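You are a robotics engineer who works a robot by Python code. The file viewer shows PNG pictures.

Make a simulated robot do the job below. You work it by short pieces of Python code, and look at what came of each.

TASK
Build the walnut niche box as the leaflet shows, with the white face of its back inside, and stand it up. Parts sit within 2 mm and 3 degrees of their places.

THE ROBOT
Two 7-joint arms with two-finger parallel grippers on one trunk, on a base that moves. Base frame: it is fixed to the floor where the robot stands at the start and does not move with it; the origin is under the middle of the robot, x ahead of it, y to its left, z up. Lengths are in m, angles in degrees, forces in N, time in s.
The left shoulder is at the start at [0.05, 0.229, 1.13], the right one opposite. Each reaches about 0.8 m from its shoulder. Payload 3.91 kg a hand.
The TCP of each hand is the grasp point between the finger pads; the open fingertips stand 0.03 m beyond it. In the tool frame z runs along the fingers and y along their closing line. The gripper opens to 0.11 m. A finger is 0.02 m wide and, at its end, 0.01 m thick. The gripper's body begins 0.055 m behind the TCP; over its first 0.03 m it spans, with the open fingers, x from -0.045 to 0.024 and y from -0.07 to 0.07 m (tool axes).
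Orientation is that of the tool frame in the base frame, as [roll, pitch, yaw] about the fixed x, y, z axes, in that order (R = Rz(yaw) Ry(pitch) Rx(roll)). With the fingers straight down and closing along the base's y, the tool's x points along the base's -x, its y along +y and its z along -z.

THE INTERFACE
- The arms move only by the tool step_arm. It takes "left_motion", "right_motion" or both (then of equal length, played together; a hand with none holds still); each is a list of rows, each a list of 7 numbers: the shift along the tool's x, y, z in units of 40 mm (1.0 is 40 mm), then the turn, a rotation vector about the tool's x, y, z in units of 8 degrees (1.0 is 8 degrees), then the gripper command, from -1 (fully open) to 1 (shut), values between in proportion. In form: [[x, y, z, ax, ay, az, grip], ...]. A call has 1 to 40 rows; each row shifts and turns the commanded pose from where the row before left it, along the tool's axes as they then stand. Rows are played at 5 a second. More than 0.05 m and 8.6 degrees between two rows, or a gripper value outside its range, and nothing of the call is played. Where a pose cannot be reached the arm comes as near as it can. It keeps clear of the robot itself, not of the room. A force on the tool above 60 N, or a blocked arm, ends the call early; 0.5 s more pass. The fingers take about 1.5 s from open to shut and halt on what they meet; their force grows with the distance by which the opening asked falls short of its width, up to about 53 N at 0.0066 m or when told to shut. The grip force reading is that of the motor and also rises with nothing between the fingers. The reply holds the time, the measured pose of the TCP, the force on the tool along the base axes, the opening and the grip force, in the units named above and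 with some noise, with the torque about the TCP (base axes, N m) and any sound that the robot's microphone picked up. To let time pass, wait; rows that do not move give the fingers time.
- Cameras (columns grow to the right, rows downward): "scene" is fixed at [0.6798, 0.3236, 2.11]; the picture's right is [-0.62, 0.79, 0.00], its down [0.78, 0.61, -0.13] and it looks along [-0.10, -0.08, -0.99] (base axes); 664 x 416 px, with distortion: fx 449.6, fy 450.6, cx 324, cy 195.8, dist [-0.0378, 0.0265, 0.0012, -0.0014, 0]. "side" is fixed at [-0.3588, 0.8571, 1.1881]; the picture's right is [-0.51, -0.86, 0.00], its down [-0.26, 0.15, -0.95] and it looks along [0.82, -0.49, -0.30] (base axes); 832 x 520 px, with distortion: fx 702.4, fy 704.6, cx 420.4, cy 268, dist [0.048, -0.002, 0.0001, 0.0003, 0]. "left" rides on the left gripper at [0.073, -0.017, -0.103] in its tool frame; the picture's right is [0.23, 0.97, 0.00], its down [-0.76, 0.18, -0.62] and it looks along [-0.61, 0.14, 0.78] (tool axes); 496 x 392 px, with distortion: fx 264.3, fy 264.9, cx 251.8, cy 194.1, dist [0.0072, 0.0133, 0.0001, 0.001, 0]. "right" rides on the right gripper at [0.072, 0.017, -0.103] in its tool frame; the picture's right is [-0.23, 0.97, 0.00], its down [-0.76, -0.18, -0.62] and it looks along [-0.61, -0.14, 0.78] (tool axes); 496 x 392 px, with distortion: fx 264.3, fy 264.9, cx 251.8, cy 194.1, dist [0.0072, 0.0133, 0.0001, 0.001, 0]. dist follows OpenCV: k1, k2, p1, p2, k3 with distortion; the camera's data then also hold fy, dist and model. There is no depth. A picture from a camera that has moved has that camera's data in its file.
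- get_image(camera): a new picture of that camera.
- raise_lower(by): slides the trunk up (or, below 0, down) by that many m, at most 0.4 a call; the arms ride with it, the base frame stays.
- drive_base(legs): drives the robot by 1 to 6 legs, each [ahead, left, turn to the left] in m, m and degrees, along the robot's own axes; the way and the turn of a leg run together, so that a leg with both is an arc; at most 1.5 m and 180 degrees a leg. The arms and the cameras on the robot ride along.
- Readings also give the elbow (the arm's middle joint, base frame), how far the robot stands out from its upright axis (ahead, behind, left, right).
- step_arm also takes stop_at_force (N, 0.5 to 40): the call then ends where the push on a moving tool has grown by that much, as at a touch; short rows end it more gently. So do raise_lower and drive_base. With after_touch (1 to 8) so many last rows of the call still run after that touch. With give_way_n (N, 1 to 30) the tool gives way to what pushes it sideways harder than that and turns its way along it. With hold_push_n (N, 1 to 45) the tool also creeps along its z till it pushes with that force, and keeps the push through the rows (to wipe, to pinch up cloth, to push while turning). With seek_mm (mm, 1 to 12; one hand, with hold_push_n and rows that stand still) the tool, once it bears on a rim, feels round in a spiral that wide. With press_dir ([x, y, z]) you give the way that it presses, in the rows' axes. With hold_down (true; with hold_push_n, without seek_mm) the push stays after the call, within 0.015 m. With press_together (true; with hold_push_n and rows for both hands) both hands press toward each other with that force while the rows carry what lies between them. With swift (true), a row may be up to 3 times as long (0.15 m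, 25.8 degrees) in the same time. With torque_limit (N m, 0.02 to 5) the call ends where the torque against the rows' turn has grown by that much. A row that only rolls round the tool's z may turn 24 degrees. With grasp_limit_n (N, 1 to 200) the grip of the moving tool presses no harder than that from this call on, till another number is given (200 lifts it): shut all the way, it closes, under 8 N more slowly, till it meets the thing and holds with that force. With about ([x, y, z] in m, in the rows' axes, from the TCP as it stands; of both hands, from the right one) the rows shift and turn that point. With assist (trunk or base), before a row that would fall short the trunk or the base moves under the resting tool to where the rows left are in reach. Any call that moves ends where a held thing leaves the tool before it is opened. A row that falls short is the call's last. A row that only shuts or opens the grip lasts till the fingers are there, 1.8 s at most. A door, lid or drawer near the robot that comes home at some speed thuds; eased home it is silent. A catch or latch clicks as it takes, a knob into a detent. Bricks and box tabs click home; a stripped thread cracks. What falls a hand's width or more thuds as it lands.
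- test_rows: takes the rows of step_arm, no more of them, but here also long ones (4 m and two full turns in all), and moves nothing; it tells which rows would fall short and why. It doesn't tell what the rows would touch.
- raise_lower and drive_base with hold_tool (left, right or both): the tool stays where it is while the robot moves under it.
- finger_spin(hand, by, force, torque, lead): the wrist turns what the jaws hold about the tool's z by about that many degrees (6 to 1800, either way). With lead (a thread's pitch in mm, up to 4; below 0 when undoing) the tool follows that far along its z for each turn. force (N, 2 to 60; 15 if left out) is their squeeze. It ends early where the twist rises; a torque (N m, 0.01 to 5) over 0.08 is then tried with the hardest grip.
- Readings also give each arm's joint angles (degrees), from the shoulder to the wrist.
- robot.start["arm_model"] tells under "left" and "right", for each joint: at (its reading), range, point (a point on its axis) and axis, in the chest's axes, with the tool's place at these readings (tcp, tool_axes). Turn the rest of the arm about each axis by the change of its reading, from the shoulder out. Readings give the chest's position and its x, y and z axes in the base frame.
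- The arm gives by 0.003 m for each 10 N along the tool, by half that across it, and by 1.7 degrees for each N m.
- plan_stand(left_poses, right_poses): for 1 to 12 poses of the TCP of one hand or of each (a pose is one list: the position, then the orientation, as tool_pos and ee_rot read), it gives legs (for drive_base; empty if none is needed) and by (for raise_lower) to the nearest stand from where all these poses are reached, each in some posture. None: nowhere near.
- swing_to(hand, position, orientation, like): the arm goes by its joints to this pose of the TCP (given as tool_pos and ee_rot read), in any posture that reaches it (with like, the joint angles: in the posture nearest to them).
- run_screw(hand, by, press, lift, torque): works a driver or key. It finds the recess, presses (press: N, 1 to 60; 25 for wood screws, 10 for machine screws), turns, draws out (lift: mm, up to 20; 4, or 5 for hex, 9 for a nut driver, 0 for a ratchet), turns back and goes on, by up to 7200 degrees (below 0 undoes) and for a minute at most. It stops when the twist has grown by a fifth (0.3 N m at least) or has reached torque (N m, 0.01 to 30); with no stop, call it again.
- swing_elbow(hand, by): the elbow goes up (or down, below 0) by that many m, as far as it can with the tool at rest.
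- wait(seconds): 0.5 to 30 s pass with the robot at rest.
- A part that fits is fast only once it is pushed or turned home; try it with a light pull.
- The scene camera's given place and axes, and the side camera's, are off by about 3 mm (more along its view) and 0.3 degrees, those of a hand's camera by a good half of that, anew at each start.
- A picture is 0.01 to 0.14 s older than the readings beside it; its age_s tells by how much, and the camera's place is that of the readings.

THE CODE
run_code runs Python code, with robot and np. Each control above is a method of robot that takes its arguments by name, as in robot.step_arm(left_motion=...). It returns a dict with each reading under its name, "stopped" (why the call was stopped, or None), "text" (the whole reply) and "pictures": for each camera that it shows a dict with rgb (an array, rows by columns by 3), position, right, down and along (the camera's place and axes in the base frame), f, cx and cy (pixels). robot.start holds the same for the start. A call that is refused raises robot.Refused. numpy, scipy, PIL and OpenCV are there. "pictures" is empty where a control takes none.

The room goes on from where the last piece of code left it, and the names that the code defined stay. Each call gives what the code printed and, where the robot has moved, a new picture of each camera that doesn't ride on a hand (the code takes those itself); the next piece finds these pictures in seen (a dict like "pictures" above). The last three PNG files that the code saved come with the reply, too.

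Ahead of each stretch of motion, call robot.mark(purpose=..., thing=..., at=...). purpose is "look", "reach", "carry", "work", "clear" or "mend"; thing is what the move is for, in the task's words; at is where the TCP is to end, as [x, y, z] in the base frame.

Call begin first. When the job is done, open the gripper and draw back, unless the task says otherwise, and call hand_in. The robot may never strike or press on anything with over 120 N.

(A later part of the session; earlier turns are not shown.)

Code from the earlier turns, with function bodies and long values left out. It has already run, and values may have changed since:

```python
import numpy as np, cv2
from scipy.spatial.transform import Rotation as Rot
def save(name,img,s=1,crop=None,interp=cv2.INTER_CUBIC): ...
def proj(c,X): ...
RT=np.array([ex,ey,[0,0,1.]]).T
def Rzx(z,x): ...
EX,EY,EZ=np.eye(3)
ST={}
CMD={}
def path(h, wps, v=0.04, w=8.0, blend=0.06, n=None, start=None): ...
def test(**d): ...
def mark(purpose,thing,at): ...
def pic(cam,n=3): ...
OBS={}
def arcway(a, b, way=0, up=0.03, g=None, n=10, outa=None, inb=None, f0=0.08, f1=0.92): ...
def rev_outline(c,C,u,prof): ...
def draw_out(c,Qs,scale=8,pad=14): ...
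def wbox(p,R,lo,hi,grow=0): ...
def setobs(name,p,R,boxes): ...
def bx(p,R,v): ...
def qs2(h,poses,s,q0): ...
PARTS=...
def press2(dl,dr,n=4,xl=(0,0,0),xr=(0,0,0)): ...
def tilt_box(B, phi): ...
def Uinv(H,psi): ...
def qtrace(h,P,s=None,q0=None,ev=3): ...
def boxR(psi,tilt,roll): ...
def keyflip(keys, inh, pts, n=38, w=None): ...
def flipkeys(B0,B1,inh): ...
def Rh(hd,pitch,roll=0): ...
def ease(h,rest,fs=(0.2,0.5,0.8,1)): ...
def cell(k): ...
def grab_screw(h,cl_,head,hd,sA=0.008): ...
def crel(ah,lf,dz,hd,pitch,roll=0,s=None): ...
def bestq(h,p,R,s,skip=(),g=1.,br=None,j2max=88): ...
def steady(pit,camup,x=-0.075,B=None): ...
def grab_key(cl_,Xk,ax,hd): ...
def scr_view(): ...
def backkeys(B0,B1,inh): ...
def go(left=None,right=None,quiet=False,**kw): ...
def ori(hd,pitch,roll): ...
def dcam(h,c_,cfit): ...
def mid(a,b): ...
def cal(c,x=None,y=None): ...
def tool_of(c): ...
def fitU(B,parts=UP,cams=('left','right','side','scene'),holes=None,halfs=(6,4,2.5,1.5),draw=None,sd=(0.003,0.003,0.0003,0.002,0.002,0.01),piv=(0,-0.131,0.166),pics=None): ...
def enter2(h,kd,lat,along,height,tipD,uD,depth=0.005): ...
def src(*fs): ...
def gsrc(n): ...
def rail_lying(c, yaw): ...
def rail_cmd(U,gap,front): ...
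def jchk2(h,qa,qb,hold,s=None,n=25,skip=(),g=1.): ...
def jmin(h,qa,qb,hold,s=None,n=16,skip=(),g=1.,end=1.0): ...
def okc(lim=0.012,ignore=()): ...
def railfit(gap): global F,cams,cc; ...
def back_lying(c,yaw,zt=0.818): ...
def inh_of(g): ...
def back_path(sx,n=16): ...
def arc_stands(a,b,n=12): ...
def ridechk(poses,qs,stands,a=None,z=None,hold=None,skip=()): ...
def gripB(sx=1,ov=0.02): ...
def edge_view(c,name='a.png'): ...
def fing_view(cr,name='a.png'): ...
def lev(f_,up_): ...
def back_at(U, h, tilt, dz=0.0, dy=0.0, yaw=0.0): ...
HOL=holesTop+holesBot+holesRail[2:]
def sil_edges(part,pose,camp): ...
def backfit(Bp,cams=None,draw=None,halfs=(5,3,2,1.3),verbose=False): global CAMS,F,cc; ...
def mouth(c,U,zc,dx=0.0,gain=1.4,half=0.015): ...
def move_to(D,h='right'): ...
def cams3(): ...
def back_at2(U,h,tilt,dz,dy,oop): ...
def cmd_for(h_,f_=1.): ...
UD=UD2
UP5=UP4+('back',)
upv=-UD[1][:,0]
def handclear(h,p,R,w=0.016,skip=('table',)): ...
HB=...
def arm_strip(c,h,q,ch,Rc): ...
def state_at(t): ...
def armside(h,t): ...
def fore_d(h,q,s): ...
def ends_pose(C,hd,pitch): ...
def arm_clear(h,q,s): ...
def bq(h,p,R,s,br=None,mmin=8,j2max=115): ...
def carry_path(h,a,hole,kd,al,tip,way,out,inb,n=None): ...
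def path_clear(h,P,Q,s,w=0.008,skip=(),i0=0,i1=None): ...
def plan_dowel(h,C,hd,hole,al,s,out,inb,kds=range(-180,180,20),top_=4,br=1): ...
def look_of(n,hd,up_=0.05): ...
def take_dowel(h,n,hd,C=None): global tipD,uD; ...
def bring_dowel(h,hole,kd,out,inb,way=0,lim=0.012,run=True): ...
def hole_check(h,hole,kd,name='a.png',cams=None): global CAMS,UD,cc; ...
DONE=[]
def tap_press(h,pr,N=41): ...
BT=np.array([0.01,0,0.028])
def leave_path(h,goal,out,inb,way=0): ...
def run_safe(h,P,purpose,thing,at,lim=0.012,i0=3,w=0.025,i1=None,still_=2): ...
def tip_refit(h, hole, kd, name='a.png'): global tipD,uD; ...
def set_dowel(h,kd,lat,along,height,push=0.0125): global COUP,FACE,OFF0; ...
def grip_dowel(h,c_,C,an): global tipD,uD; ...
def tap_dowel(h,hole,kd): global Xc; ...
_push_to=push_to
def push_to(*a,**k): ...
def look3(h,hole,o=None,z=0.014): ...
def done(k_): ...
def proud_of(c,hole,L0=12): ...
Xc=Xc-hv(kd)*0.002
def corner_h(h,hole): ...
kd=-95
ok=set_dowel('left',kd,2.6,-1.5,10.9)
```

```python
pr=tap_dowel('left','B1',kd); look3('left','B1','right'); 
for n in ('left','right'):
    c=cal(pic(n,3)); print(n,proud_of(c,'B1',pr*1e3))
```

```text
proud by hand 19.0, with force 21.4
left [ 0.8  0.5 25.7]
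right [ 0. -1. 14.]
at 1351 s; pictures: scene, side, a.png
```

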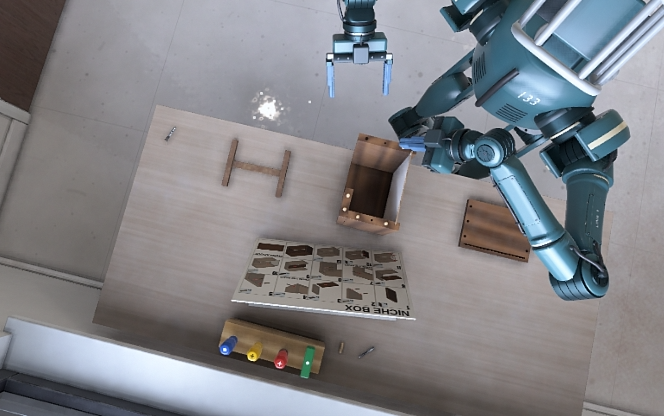

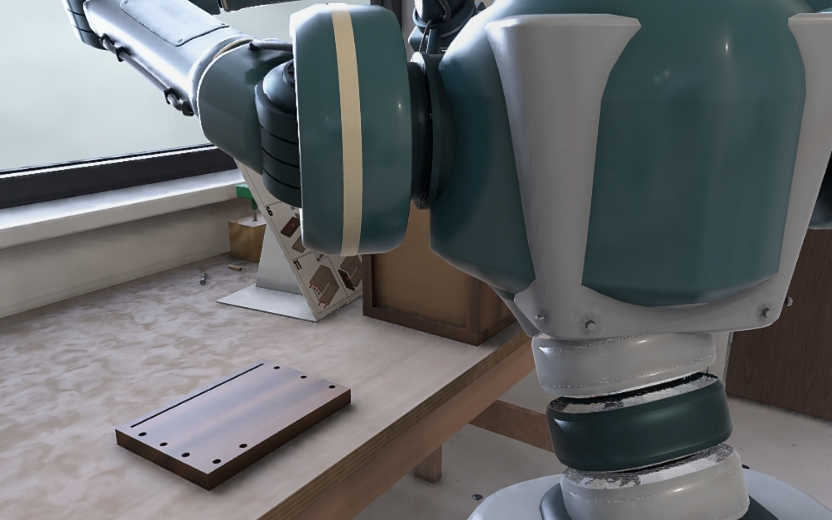

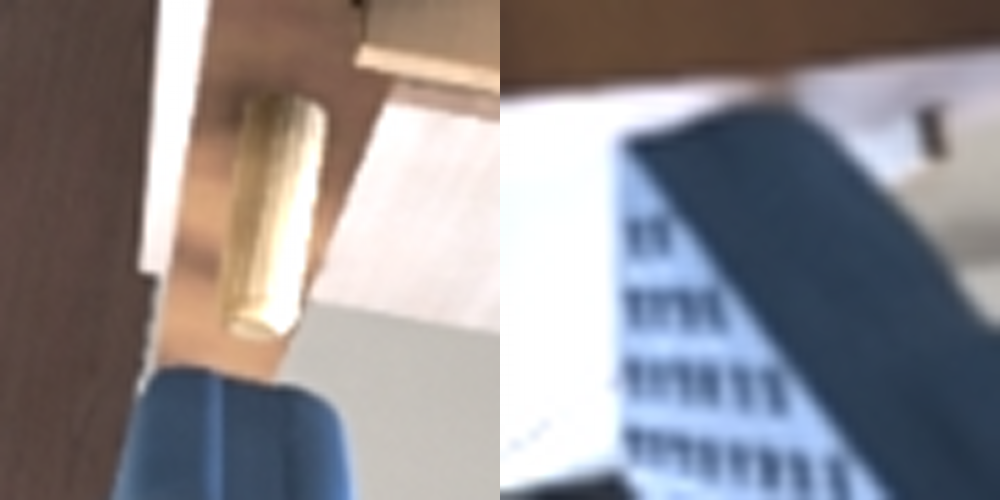

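```python
tap_press('left',pr,N=41); look3('left','B1','right')
c=cal(pic('left',3)); print(proud_of(c,'B1',12))
```

```text
F [-0.1 -5.8 21.9] proud 12.5 M [-0.38 -0.    0.  ] None
F [ 0.3 -6.1 21.3] p [0.0324 0.7227 1.1112] M [-0.41  0.02  0.01] w 0.0 cmd [0.0334 0.7225 1.099 ] None {}
k 0.54 proud 3.2
[ 2.2  0.5 12.2]
at 1353 s; pictures: scene, side, a.png
```

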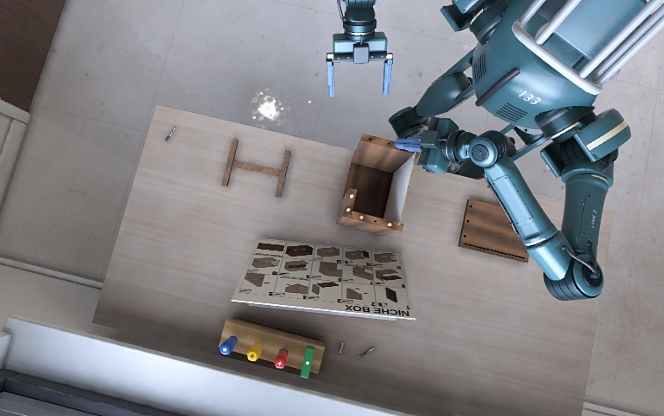

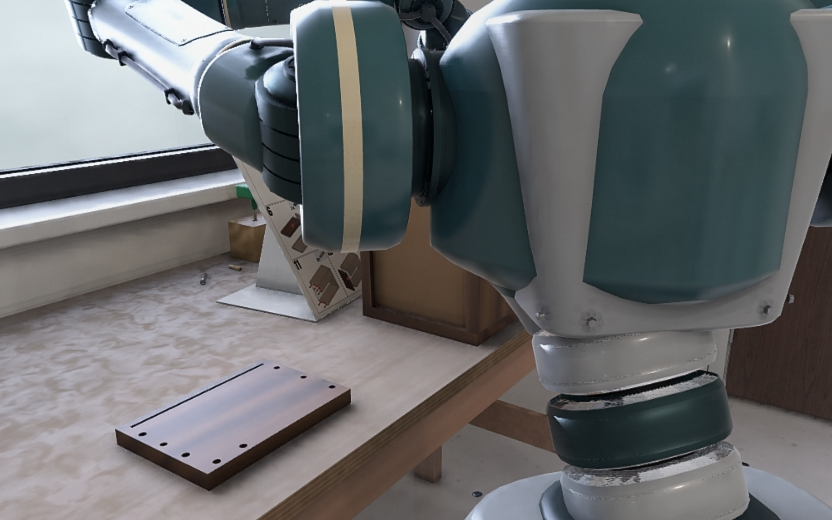

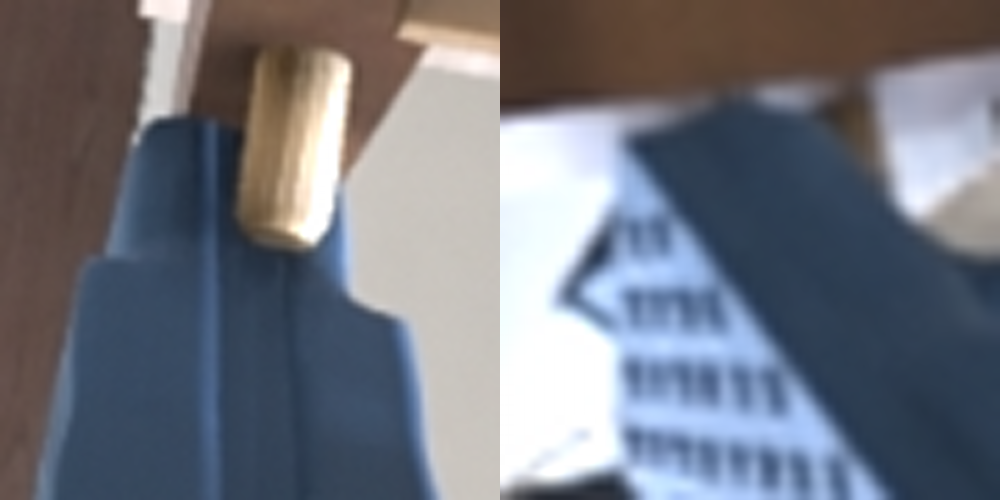

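```python
R=CMD['left'][1]; c0=CMD['left'][0].copy(); print(Xc,c0)
goal=Xc+EZ*0.005
mark('mend','dowel',goal)
P=[(c0+(goal-c0)*f_,R,1.) for f_ in np.linspace(0.1,1,12)]
r=go(left=P+[P[-1]]*2)
CAMS=[pic(n,4) for n in ('left','right','scene')]
Un,_,cc=fitU(UD,parts=UP5,holes=[x for x in HOL if not any(np.allclose(x[0],HB[k]) for k in DONE+['B1'])],halfs=(4,2.5,1.5),sd=(0.002,0.002,0.0002,0.0005,0.0005,0.01),piv=HB['B1'],pics=CAMS,draw=['b.png'])
look3('left','B1','right')
```

```text
[0.0364 0.7271 1.1307] [0.0334 0.7225 1.099 ]
t 1356.2 stopped None chest [-0.2403  0.9915  1.1266] head -44.9 {'left_mean force': [0.47, 0.15, -0.63], 'right_mean force': [0.29, 0.22, -0.08], "left joints allow a turn about the tool's z of": [40.0, -300.0], 'stops so far': 2}
  left p [0.0363 0.7287 1.1351] z [-0.052 -0.707 -0.706] x [ 0.071  0.702 -0.708] err mm [-0.1  1.6 -0.6] deg [-0.2 -0.   0. ]
     F [-0.1 -0.6 -0.1] M [ 0.04 -0.02  0.03] w 0.0 gf 40.2 q [ 114.   39.  -83.  127.  -94.   63. -133.] el [0.247 1.084 1.23 ]
U moved [-2.4 -0.3 -0.1] [ 0.03 -0.   -0.13] sd [0.5 0.5 0.2] [0.03 0.03 0.06]
 cams [('left', [-1.6, 0.7, 1.2]), ('right', [2.3, 0.1, 0.4]), ('scene', [-0.5, -1.3, -0.0])]
 fits [('left', 'U', 49, 0.9), ('right', 'U', 62, 0.9), ('scene', 'U', 49, 1.2)]
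at 1356 s; pictures: scene, side, b.png, a.png
```

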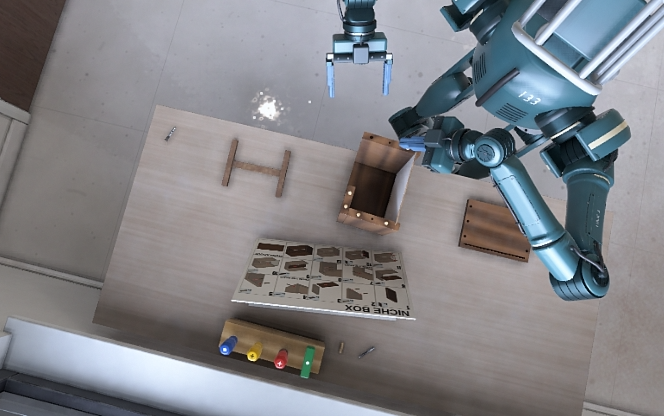

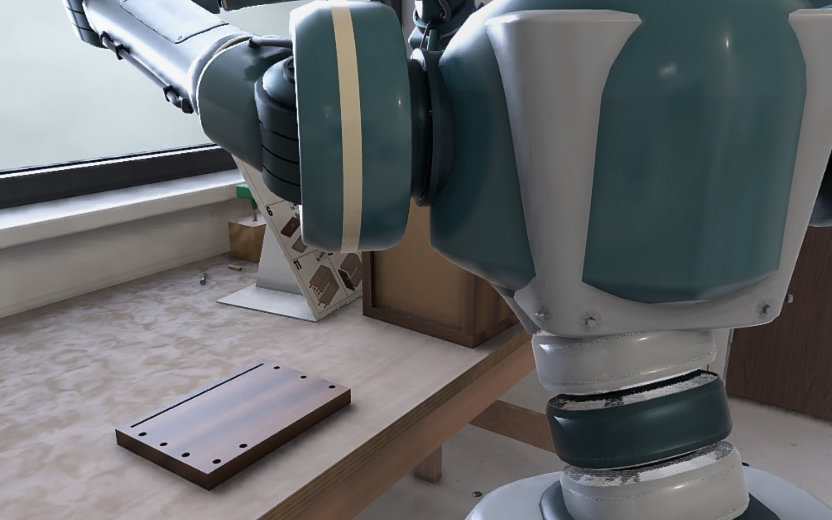

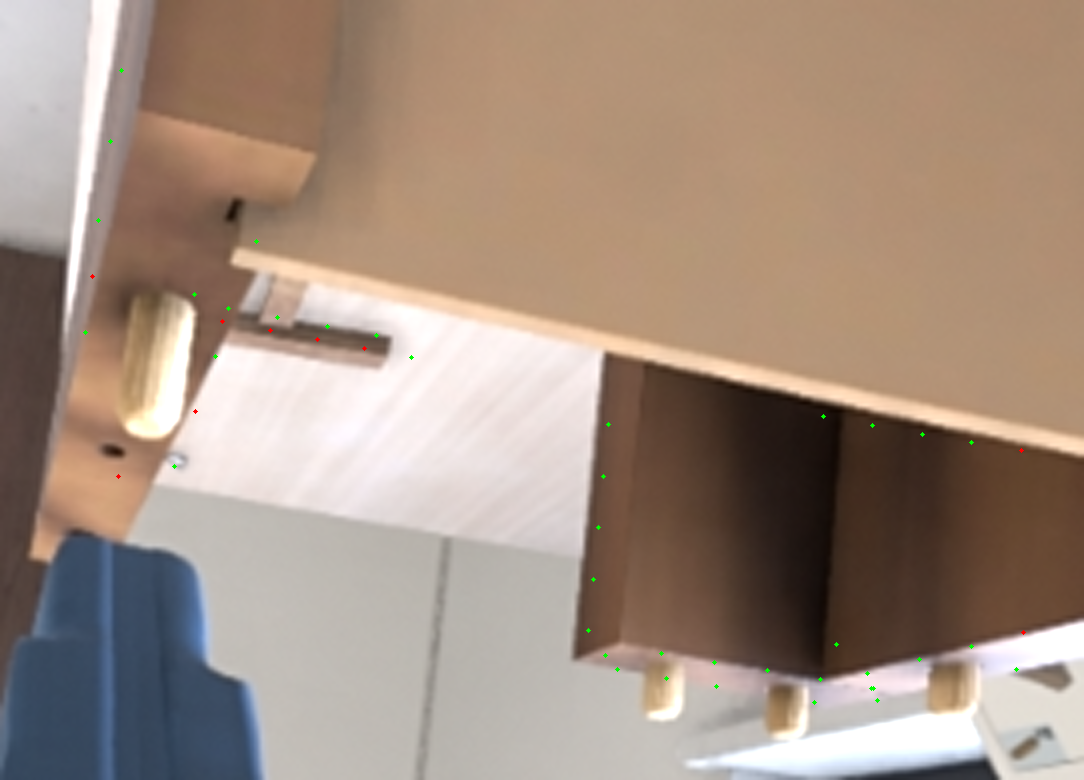

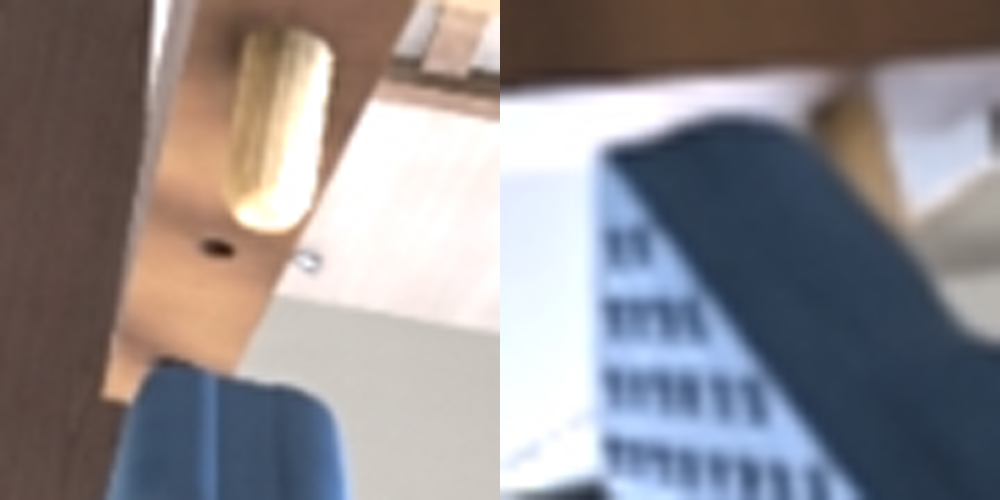

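```python
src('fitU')
def yawU(U,deg,piv,d=(0,0)):
    Q=Rzx(deg); return (np.r_[piv,0]+Q@(U[0]-np.r_[piv,0])+np.r_[d,0],Q@U[1])
try:
    U0=yawU(UD,-4,(0.2,0.70))
except Exception as e: print(e)
hl=[x for x in HOL if not any(np.allclose(x[0],HB[k]) for k in DONE+['B1'])]
CAMS=[pic(n,4) for n in ('left','right','scene')]
Un,_,cc=fitU(U0,parts=UP5,holes=hl,halfs=(10,7,4,2.5,1.5),sd=(0.006,0.006,0.0002,0.0005,0.0005,0.05),piv=HB['B1'],pics=CAMS,draw=['b.png','c.png','a.png'])
print(Un, bx(*Un,HB['B1']))
```

```text
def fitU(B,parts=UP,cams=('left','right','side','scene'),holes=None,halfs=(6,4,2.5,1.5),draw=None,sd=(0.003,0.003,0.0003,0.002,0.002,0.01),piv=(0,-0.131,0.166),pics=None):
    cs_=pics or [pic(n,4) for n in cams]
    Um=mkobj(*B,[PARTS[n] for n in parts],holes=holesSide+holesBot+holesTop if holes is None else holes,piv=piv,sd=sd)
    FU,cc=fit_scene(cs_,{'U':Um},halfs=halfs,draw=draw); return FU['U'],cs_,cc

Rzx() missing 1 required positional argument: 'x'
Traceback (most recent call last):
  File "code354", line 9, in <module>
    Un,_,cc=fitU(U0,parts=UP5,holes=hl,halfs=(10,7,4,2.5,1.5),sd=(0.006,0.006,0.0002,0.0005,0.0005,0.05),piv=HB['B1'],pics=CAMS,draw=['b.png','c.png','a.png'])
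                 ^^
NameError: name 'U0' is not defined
at 1356 s; pictures: none, as the robot has not moved
```

```python
def yawU(U,deg,piv,d=(0,0)):
    Q=Rot.from_euler('z',deg,degrees=True).as_matrix(); return (np.r_[piv,0]+Q@(U[0]-np.r_[piv,0])+np.r_[d,0],Q@U[1])
U0=yawU(UD,-4,(0.2,0.70))
Un,_,cc=fitU(U0,parts=UP5,holes=hl,halfs=(10,7,4,2.5,1.5),sd=(0.006,0.006,0.0002,0.0005,0.0005,0.05),piv=HB['B1'],pics=CAMS,draw=['b.png','c.png','a.png'])
print(Un, bx(*Un,HB['B1']))
```

```text
U moved [-1.6  0.4 -0. ] [ 0.01 -0.01  0.3 ] sd [0.5 0.5 0.2] [0.02 0.02 0.04]
 cams [('left', [0.2, -0.3, -0.2]), ('right', [-0.0, 0.5, 0.5]), ('scene', [-0.3, -0.4, -0.1])]
 fits [('left', 'U', 99, 0.5), ('right', 'U', 101, 0.5), ('scene', 'U', 62, 0.9)]
(array([0.0267, 0.7589, 0.8175]), array([[-0.0014,  0.0691,  0.9976],
       [-0.0007,  0.9976, -0.0691],
       [-1.    , -0.0008, -0.0013]])) [0.0339 0.7266 1.0815]
at 1356 s; pictures: b.png, c.png, a.png
```

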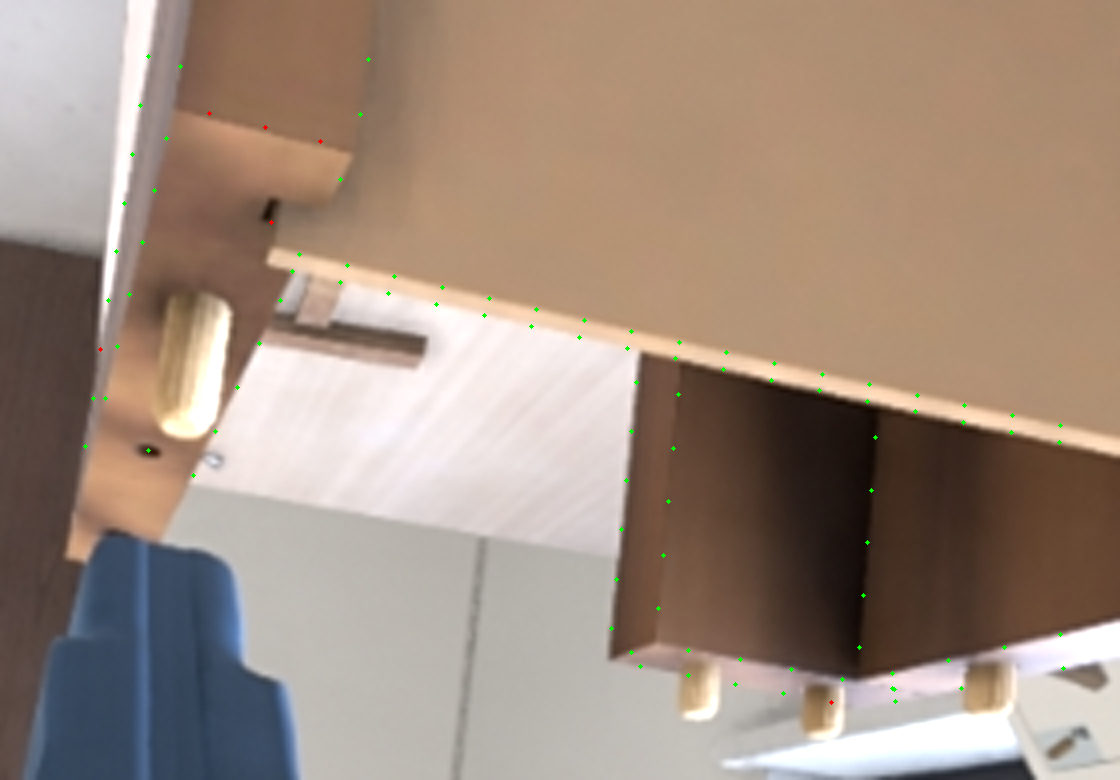

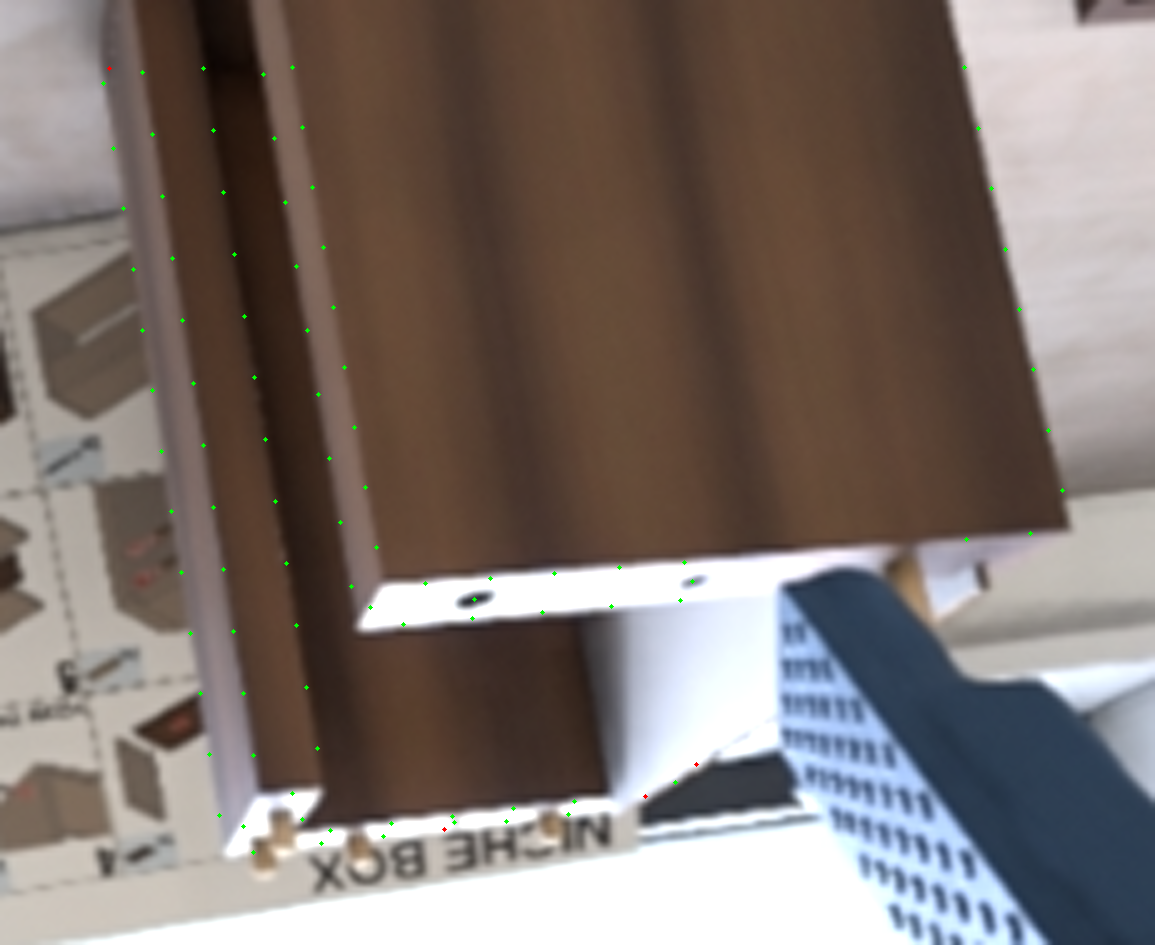

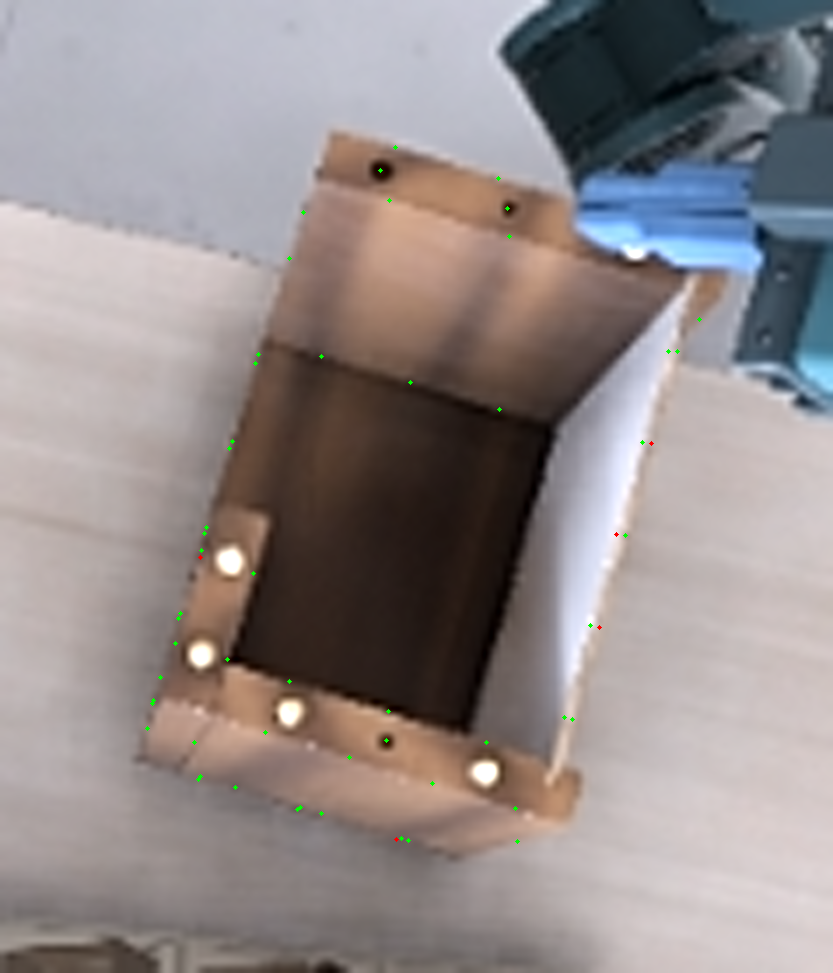

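```python
UD=Un; print([k for k in OBS])
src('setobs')
c=cc[0]; print(proud_of(c,'B1',18))
Hn=bx(*UD,HB['B1']); tp,tR=tool_of(CAMS[0]); c0_=cal(CAMS[0]); Q=np.array([c[k] for k in('right','down','along')]).T@np.array([c0_[k] for k in('right','down','along')])
tp=c['position']+Q@(tp-c0_['position']); tR=Q@tR
print('BT',tp+tR@BT,'hole',Hn,'d',(tp+tR@BT-Hn)*1e3)
fing=np.array([[0.01,y,z] for y in (-0.01,0,0.01) for z in np.linspace(0,0.03,7)]+[[0.01,y,0.028] for y in np.linspace(-0.01,0.01,9)])
prof=lambda Lp:[(0,0.004),(Lp-0.0018,0.004),(Lp,0.0029)]
L=proud_of(c,'B1',18)[2]*1e-3
save('a.png',draw_out(c,[rev_outline(c,Hn,upv,prof(L))[0],proj(c,tp+fing@tR.T)],scale=9))
```

```text
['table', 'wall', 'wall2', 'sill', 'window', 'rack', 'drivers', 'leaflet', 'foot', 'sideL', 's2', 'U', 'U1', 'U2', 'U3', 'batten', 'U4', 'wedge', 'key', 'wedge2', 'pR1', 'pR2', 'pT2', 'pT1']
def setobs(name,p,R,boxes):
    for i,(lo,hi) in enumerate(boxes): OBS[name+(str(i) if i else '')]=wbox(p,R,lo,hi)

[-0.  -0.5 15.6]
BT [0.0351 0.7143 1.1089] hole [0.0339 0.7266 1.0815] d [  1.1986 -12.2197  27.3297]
at 1356 s; pictures: a.png
```

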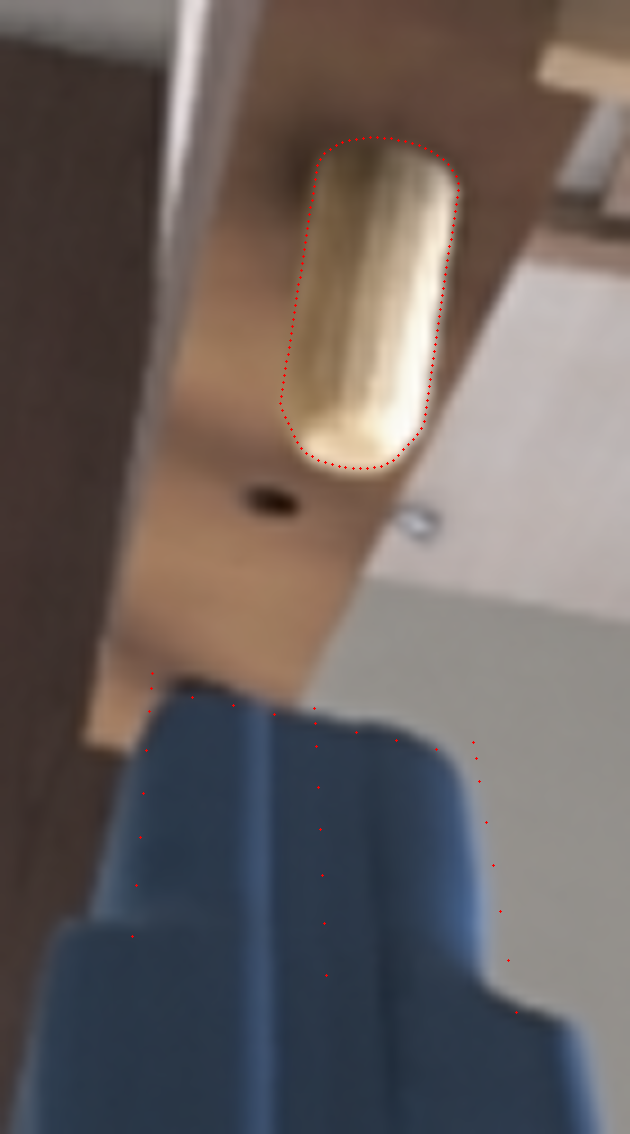

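```python
def upd_obs():
    setobs('U',*UD,[PARTS[n] for n in UP5])
    for k_ in DONE: OBS['p'+k_]=wbox(*UD,np.array(HB[k_])+[-0.013,-0.004,-0.004],np.array(HB[k_])+[0,0.004,0.004])
print([ (k,OBS[k]) for k in ('U','U1')]); print(UP5,[PARTS[n] for n in UP5])
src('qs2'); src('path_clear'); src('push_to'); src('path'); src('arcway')
```

```text
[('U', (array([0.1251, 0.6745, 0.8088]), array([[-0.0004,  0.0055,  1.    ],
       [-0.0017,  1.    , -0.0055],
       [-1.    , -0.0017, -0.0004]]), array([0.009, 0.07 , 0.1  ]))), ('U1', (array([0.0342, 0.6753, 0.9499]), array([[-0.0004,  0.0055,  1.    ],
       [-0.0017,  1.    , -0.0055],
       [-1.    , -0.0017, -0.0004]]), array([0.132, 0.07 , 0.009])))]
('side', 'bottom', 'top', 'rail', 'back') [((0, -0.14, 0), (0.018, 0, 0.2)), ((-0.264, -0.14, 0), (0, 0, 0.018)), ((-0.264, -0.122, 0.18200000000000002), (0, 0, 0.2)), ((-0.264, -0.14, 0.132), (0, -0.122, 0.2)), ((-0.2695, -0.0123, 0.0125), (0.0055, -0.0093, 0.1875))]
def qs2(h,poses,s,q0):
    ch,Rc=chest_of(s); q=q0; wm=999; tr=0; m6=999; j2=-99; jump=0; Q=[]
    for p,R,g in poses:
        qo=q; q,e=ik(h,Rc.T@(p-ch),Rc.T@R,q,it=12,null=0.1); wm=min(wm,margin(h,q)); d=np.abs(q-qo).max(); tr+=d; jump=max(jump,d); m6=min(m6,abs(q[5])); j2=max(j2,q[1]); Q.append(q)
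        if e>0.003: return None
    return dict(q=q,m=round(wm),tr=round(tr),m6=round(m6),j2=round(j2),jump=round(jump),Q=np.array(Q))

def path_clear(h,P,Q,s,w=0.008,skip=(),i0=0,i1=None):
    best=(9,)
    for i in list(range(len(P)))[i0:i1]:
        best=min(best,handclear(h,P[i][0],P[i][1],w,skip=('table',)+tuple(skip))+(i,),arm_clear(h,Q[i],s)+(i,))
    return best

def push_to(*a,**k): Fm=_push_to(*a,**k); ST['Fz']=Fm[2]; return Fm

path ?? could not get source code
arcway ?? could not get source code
at 1356 s; pictures: none, as the robot has not moved
```

```python
upd_obs()
import inspect
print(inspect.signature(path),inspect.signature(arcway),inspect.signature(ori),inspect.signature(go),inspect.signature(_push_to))
Hn=bx(*UD,HB['B1']); top1=Hn+EZ*0.016
print(CMD['left'][1].round(2)); print(ori(-95,45,180).round(2))
for pit,cp in ((10,(0.01,0,0.018)),(18,(0.01,0,0.018)),(80,(0.002,0,0.03)),(90,(0,0,0.03))):
    for hd in (-95,-75,-115):
        R=ori(hd,pit,180); g=(top1+EZ*0.004-R@np.array(cp),R,1.)
        P=path('left',[((CMD['left'][0]+g[0])/2+EZ*0.006,Rot.from_matrix(np.array([CMD['left'][1],R])).mean().as_matrix(),1.),g])
        r=qs2('left',P,None,ST['left']['q'])
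        if r: print(pit,hd,len(P),r['m'],r['m6'],r['tr'],r['q'].round(0),arm_clear('left',r['q'],None))
        else: print(pit,hd,'no')
```

```text
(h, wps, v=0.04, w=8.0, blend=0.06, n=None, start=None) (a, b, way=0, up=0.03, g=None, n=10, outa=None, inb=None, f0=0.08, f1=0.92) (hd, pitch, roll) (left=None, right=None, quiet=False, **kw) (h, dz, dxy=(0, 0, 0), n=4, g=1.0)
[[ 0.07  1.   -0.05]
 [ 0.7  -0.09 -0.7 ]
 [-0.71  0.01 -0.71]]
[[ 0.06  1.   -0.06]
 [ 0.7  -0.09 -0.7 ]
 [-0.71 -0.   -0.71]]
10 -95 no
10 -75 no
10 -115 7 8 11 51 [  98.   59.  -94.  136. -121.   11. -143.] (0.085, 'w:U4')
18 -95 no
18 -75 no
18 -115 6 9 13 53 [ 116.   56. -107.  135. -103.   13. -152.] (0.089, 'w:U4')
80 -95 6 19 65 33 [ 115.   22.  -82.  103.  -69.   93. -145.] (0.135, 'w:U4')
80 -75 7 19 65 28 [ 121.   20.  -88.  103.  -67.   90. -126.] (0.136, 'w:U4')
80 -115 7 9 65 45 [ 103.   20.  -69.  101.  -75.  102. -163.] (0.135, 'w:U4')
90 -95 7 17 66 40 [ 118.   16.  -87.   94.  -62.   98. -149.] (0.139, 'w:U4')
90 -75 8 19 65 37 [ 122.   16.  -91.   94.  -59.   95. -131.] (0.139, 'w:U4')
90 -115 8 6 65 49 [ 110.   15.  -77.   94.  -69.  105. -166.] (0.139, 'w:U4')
at 1356 s; pictures: none, as the robot has not moved
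```

```python
R=ori(-86,89,180); cp=np.array([0,0,0.03]); g=(top1+EZ*0.004-R@cp,R,1.)
P=path('left',[((CMD['left'][0]+g[0])/2+EZ*0.006,Rot.from_matrix(np.array([CMD['left'][1],R])).mean().as_matrix(),1.),g])
print([ ((p+R_@np.array([0.01,0,0.03]))[2]-Hn[2]).round(4) for p,R_,_ in P])
ok=run_safe('left',P,'mend','dowel',g[0],i1=-10,i0=0) if False else None
r=qs2('left',P,None,ST['left']['q']); print(r['m'],test(left=P))
mark('mend','dowel',g[0]); r=go(left=P+[P[-1]]*2)
CAMS=[pic(n,4) for n in ('left','right','scene')]
Un,_,cc=fitU(UD,parts=UP5,holes=hl,halfs=(4,2.5,1.5),sd=(0.001,0.001,0.0002,0.0005,0.0005,0.004),piv=HB['B1'],pics=CAMS,draw=['b.png'])
def tool_fit(i=0):
    c=cc[i]; tp,tR=tool_of(CAMS[i]); c0_=cal(CAMS[i]); Q=np.array([c[k] for k in('right','down','along')]).T@np.array([c0_[k] for k in('right','down','along')])
    return c['position']+Q@(tp-c0_['position']),Q@tR
tp,tR=tool_fit(); print((tp+tR@cp-bx(*Un,HB['B1']))*1e3)
look3('left','B1','right')
```

```text
[np.float64(0.0257), np.float64(0.0257), np.float64(0.0256), np.float64(0.0246), np.float64(0.0226), np.float64(0.0206), np.float64(0.0198)]
test(7 rows): every row is in reach
19 True
t 1358.1 stopped None chest [-0.2402  0.9918  1.1224] head -44.9 {'left_mean force': [0.19, 0.34, 0.5], 'right_mean force': [-0.09, 0.05, 0.1], "left joints allow a turn about the tool's z of": [40.0, -350.0], 'stops so far': 2}
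  left p [0.0323 0.7287 1.1322] z [-0.    -0.019 -1.   ] x [-0.067  0.998 -0.019] err mm [-1.5  1.6  0.7] deg [-0.1  0.1 -0.2]
     F [-0.9  0.5  0.7] M [-0.   -0.01  0.  ] w 0.0 gf 41.0 q [ 120.   17.  -88.   95.  -61.   96. -141.] el [0.194 0.981 1.276]
U moved [ 0.5 -0.2  0. ] [-0.   -0.03 -0.08] sd [0.5 0.5 0.2] [0.02 0.02 0.04]
 cams [('left', [-0.6, 0.1, -0.7]), ('right', [0.3, 0.5, 0.3]), ('scene', [0.0, -0.7, -0.1])]
 fits [('left', 'U', 149, 0.5), ('right', 'U', 102, 0.5), ('scene', 'U', 60, 0.8)]
[-0.6102  0.9705 20.7025]
at 1358 s; pictures: scene, side, b.png, a.png
```

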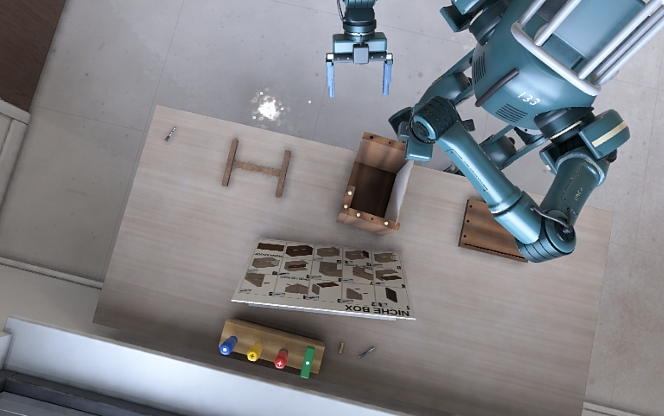

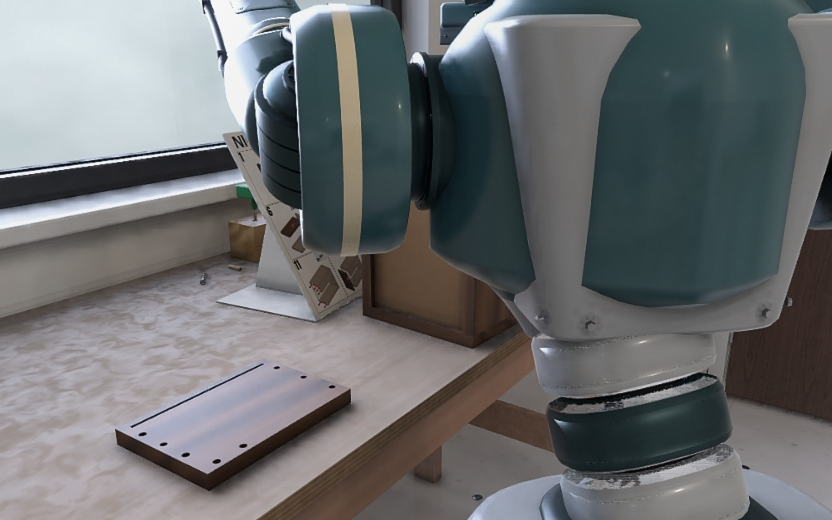

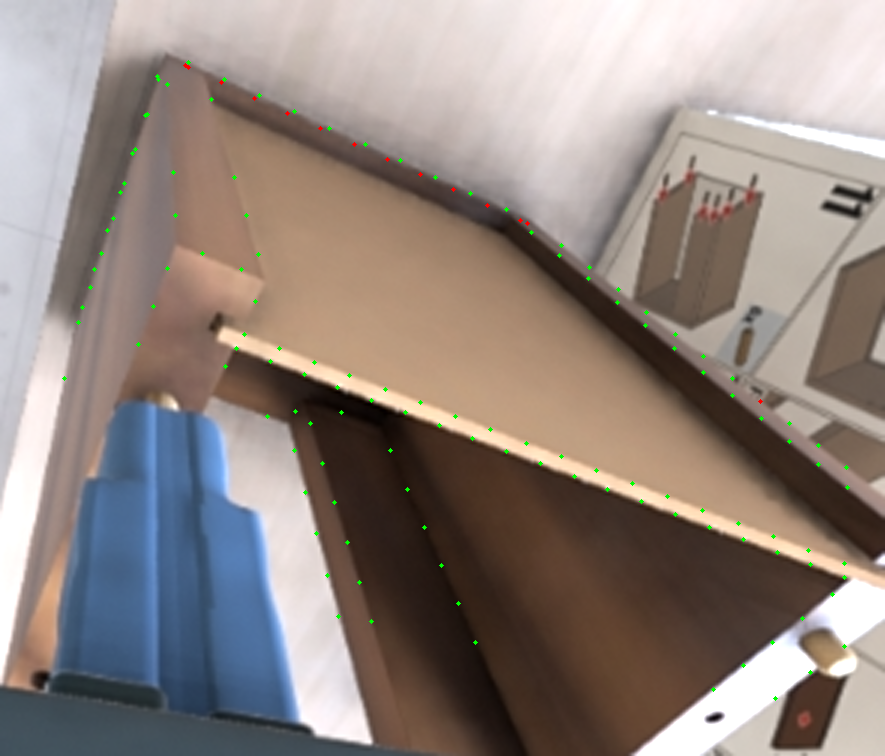

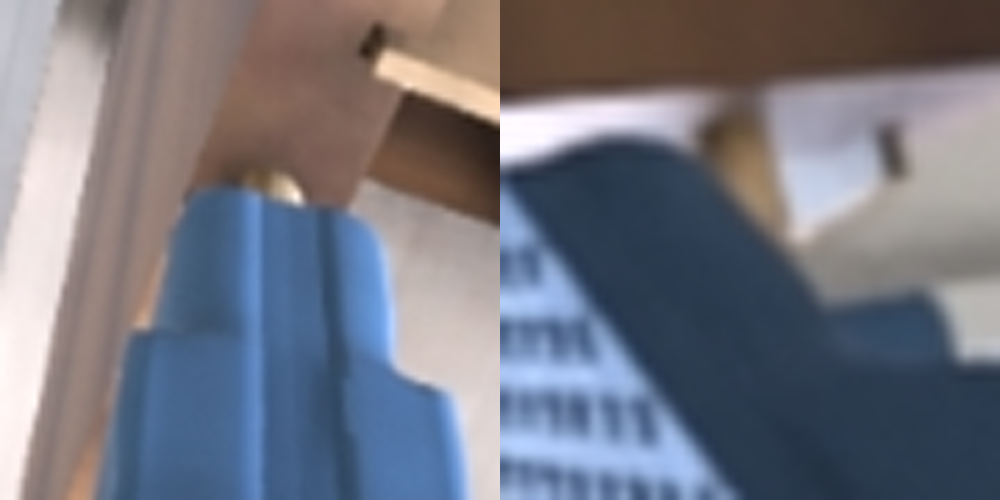

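```python
UD=Un; R=CMD['left'][1]; Xc=CMD['left'][0]+[0.001,-0.0005,0]; z0=ST['left']['p'][2]
mark('work','dowel',Xc-EZ*0.009)
P=[(Xc-EZ*d_,R,1.) for d_ in (0.004,0.007,0.011,0.015,0.015,0.015)]
r=go(left=P); Fm=np.array(r['left_mean force'])@RT; print(Fm,'proud',20.7-(z0-ST['left']['p'][2])*1e3)
```

```text
t 1360.0 stopped stopped in row 6 (left hand): the force on the tool passed its limit at 92 N (the readings are from after the stop); the commanded pose is now the measured one chest [-0.2403  0.9916  1.1221] head -44.9 {'left_mean force': [2.03, 3.68, 21.7], 'right_mean force': [0.02, -0.39, 0.2], "left joints allow a turn about the tool's z of": [40.0, -350.0], 'stops so far': '3, the hardest at 92 N', 'stopped in row 6 (left hand)': 'the force on the tool passed its limit at 92 N (the readings are from after the stop); the commanded pose is now the measured one'}
  left p [0.0347 0.7286 1.1262] z [-0.    -0.024 -1.   ] x [-0.065  0.998 -0.024] err mm [0. 0. 0.] deg [0. 0. 0.]
     F [ 0.2 -1.   1.8] M [-0.13 -0.02  0.01] w 0.0 gf 0.0 q [ 119.   17.  -88.   96.  -62.   96. -140.] el [0.196 0.983 1.274]
[ 3.3895  2.4849 21.7   ] proud 14.699999999999994
at 1360 s; hardest force stop 92 N; pictures: scene, side
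```

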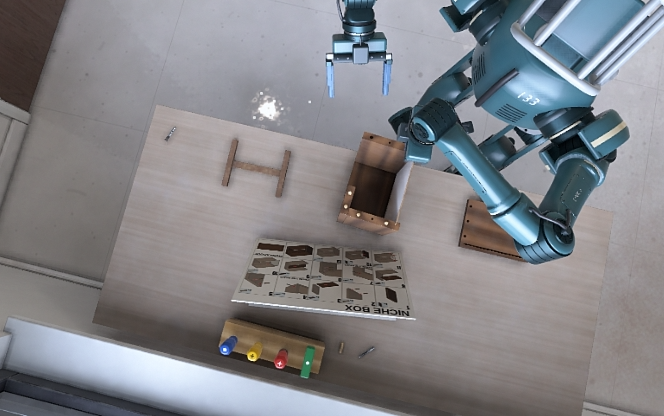

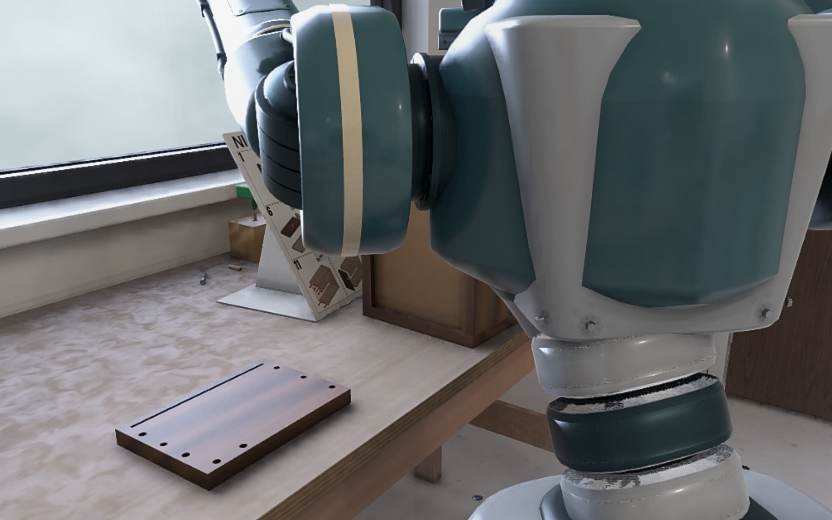

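```python
print(r['text'][:1500] if 'text' in r else r.keys())
CAMS=[pic(n,4) for n in ('left','right','scene')]
Un,_,cc=fitU(UD,parts=UP5,holes=hl,halfs=(4,2.5,1.5),sd=(0.001,0.001,0.0005,0.002,0.002,0.004),piv=HB['B1'],pics=CAMS,draw=['b.png','c.png'])
tp,tR=tool_fit(); print((tp+tR@cp-bx(*Un,HB['B1']))*1e3)
look3('left','B1','right')
```

```text
time_s: 1360.0
left_tool_pos: [0.3673, 0.3261, 1.1262]
left_ee_rot: [-179.9, 1.4, 118.6]
left_force: [0.6, -0.8, 1.8]
left_mean force: [2.03, 3.68, 21.7]
left_wrist_torque: [-0.11, -0.07, 0.01]
left_grip_width: 0.0
left_grip_force: 0.0
left_joint angles: [119.3, 17.1, -88.5, 95.9, -61.8, 95.6, -140.5]
left_elbow: [0.4068, 0.6243, 1.2739]
right_tool_pos: [0.3355, 0.149, 1.1496]
right_ee_rot: [-179.8, 45.0, -139.1]
right_force: [0.4, -1.2, -0.4]
right_mean force: [0.02, -0.39, 0.2]
right_wrist_torque: [0.0, -0.03, 0.06]
right_grip_width: 0.1101
right_grip_force: 0.0
right_joint angles: [82.8, 62.2, -47.4, 119.7, 106.2, -77.6, 0.2]
right_elbow: [0.0328, -0.0875, 1.1168]
left joints allow a turn about the tool's z of: [40.0, -350.0]
trunk travel left (down, up): [-0.344, 0.159]
robot x, y, heading: [0.0067, 0.4477, -20.1]
stands out: [0.482, 0.295, 0.354, 0.568]
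chest position: [0.0072, 0.4491, 1.1221]
chest axes: [[0.9395, -0.3425, 0.0001], [0.3425, 0.9395, 0.0], [-0.0001, 0.0, 1.0]]
stops so far: 3, the hardest at 92 N
stopped in row 6 (left hand): the force on the tool passed its limit at 92 N (the readings are from after the stop); the commanded pose is now the measured one
U moved [-0.3  0.4  0.1] [-0.   -0.05  0.02] sd [0.5 0.5 0.4] [0.04 0.04 0.04]
 cams [('left', [0.1, -0.6, -0.6]), ('right', [0.2, 0.6, 0.3]), ('scene', [-0.2, -0.4, 0.0])]
 fits [('left', 'U', 150, 0.5), ('right', 'U', 102, 0.4), ('scene', 'U', 59, 0.9)]
[ 1.4409  0.6342 14.7561]
at 1360 s; pictures: b.png, c.png, a.png
```

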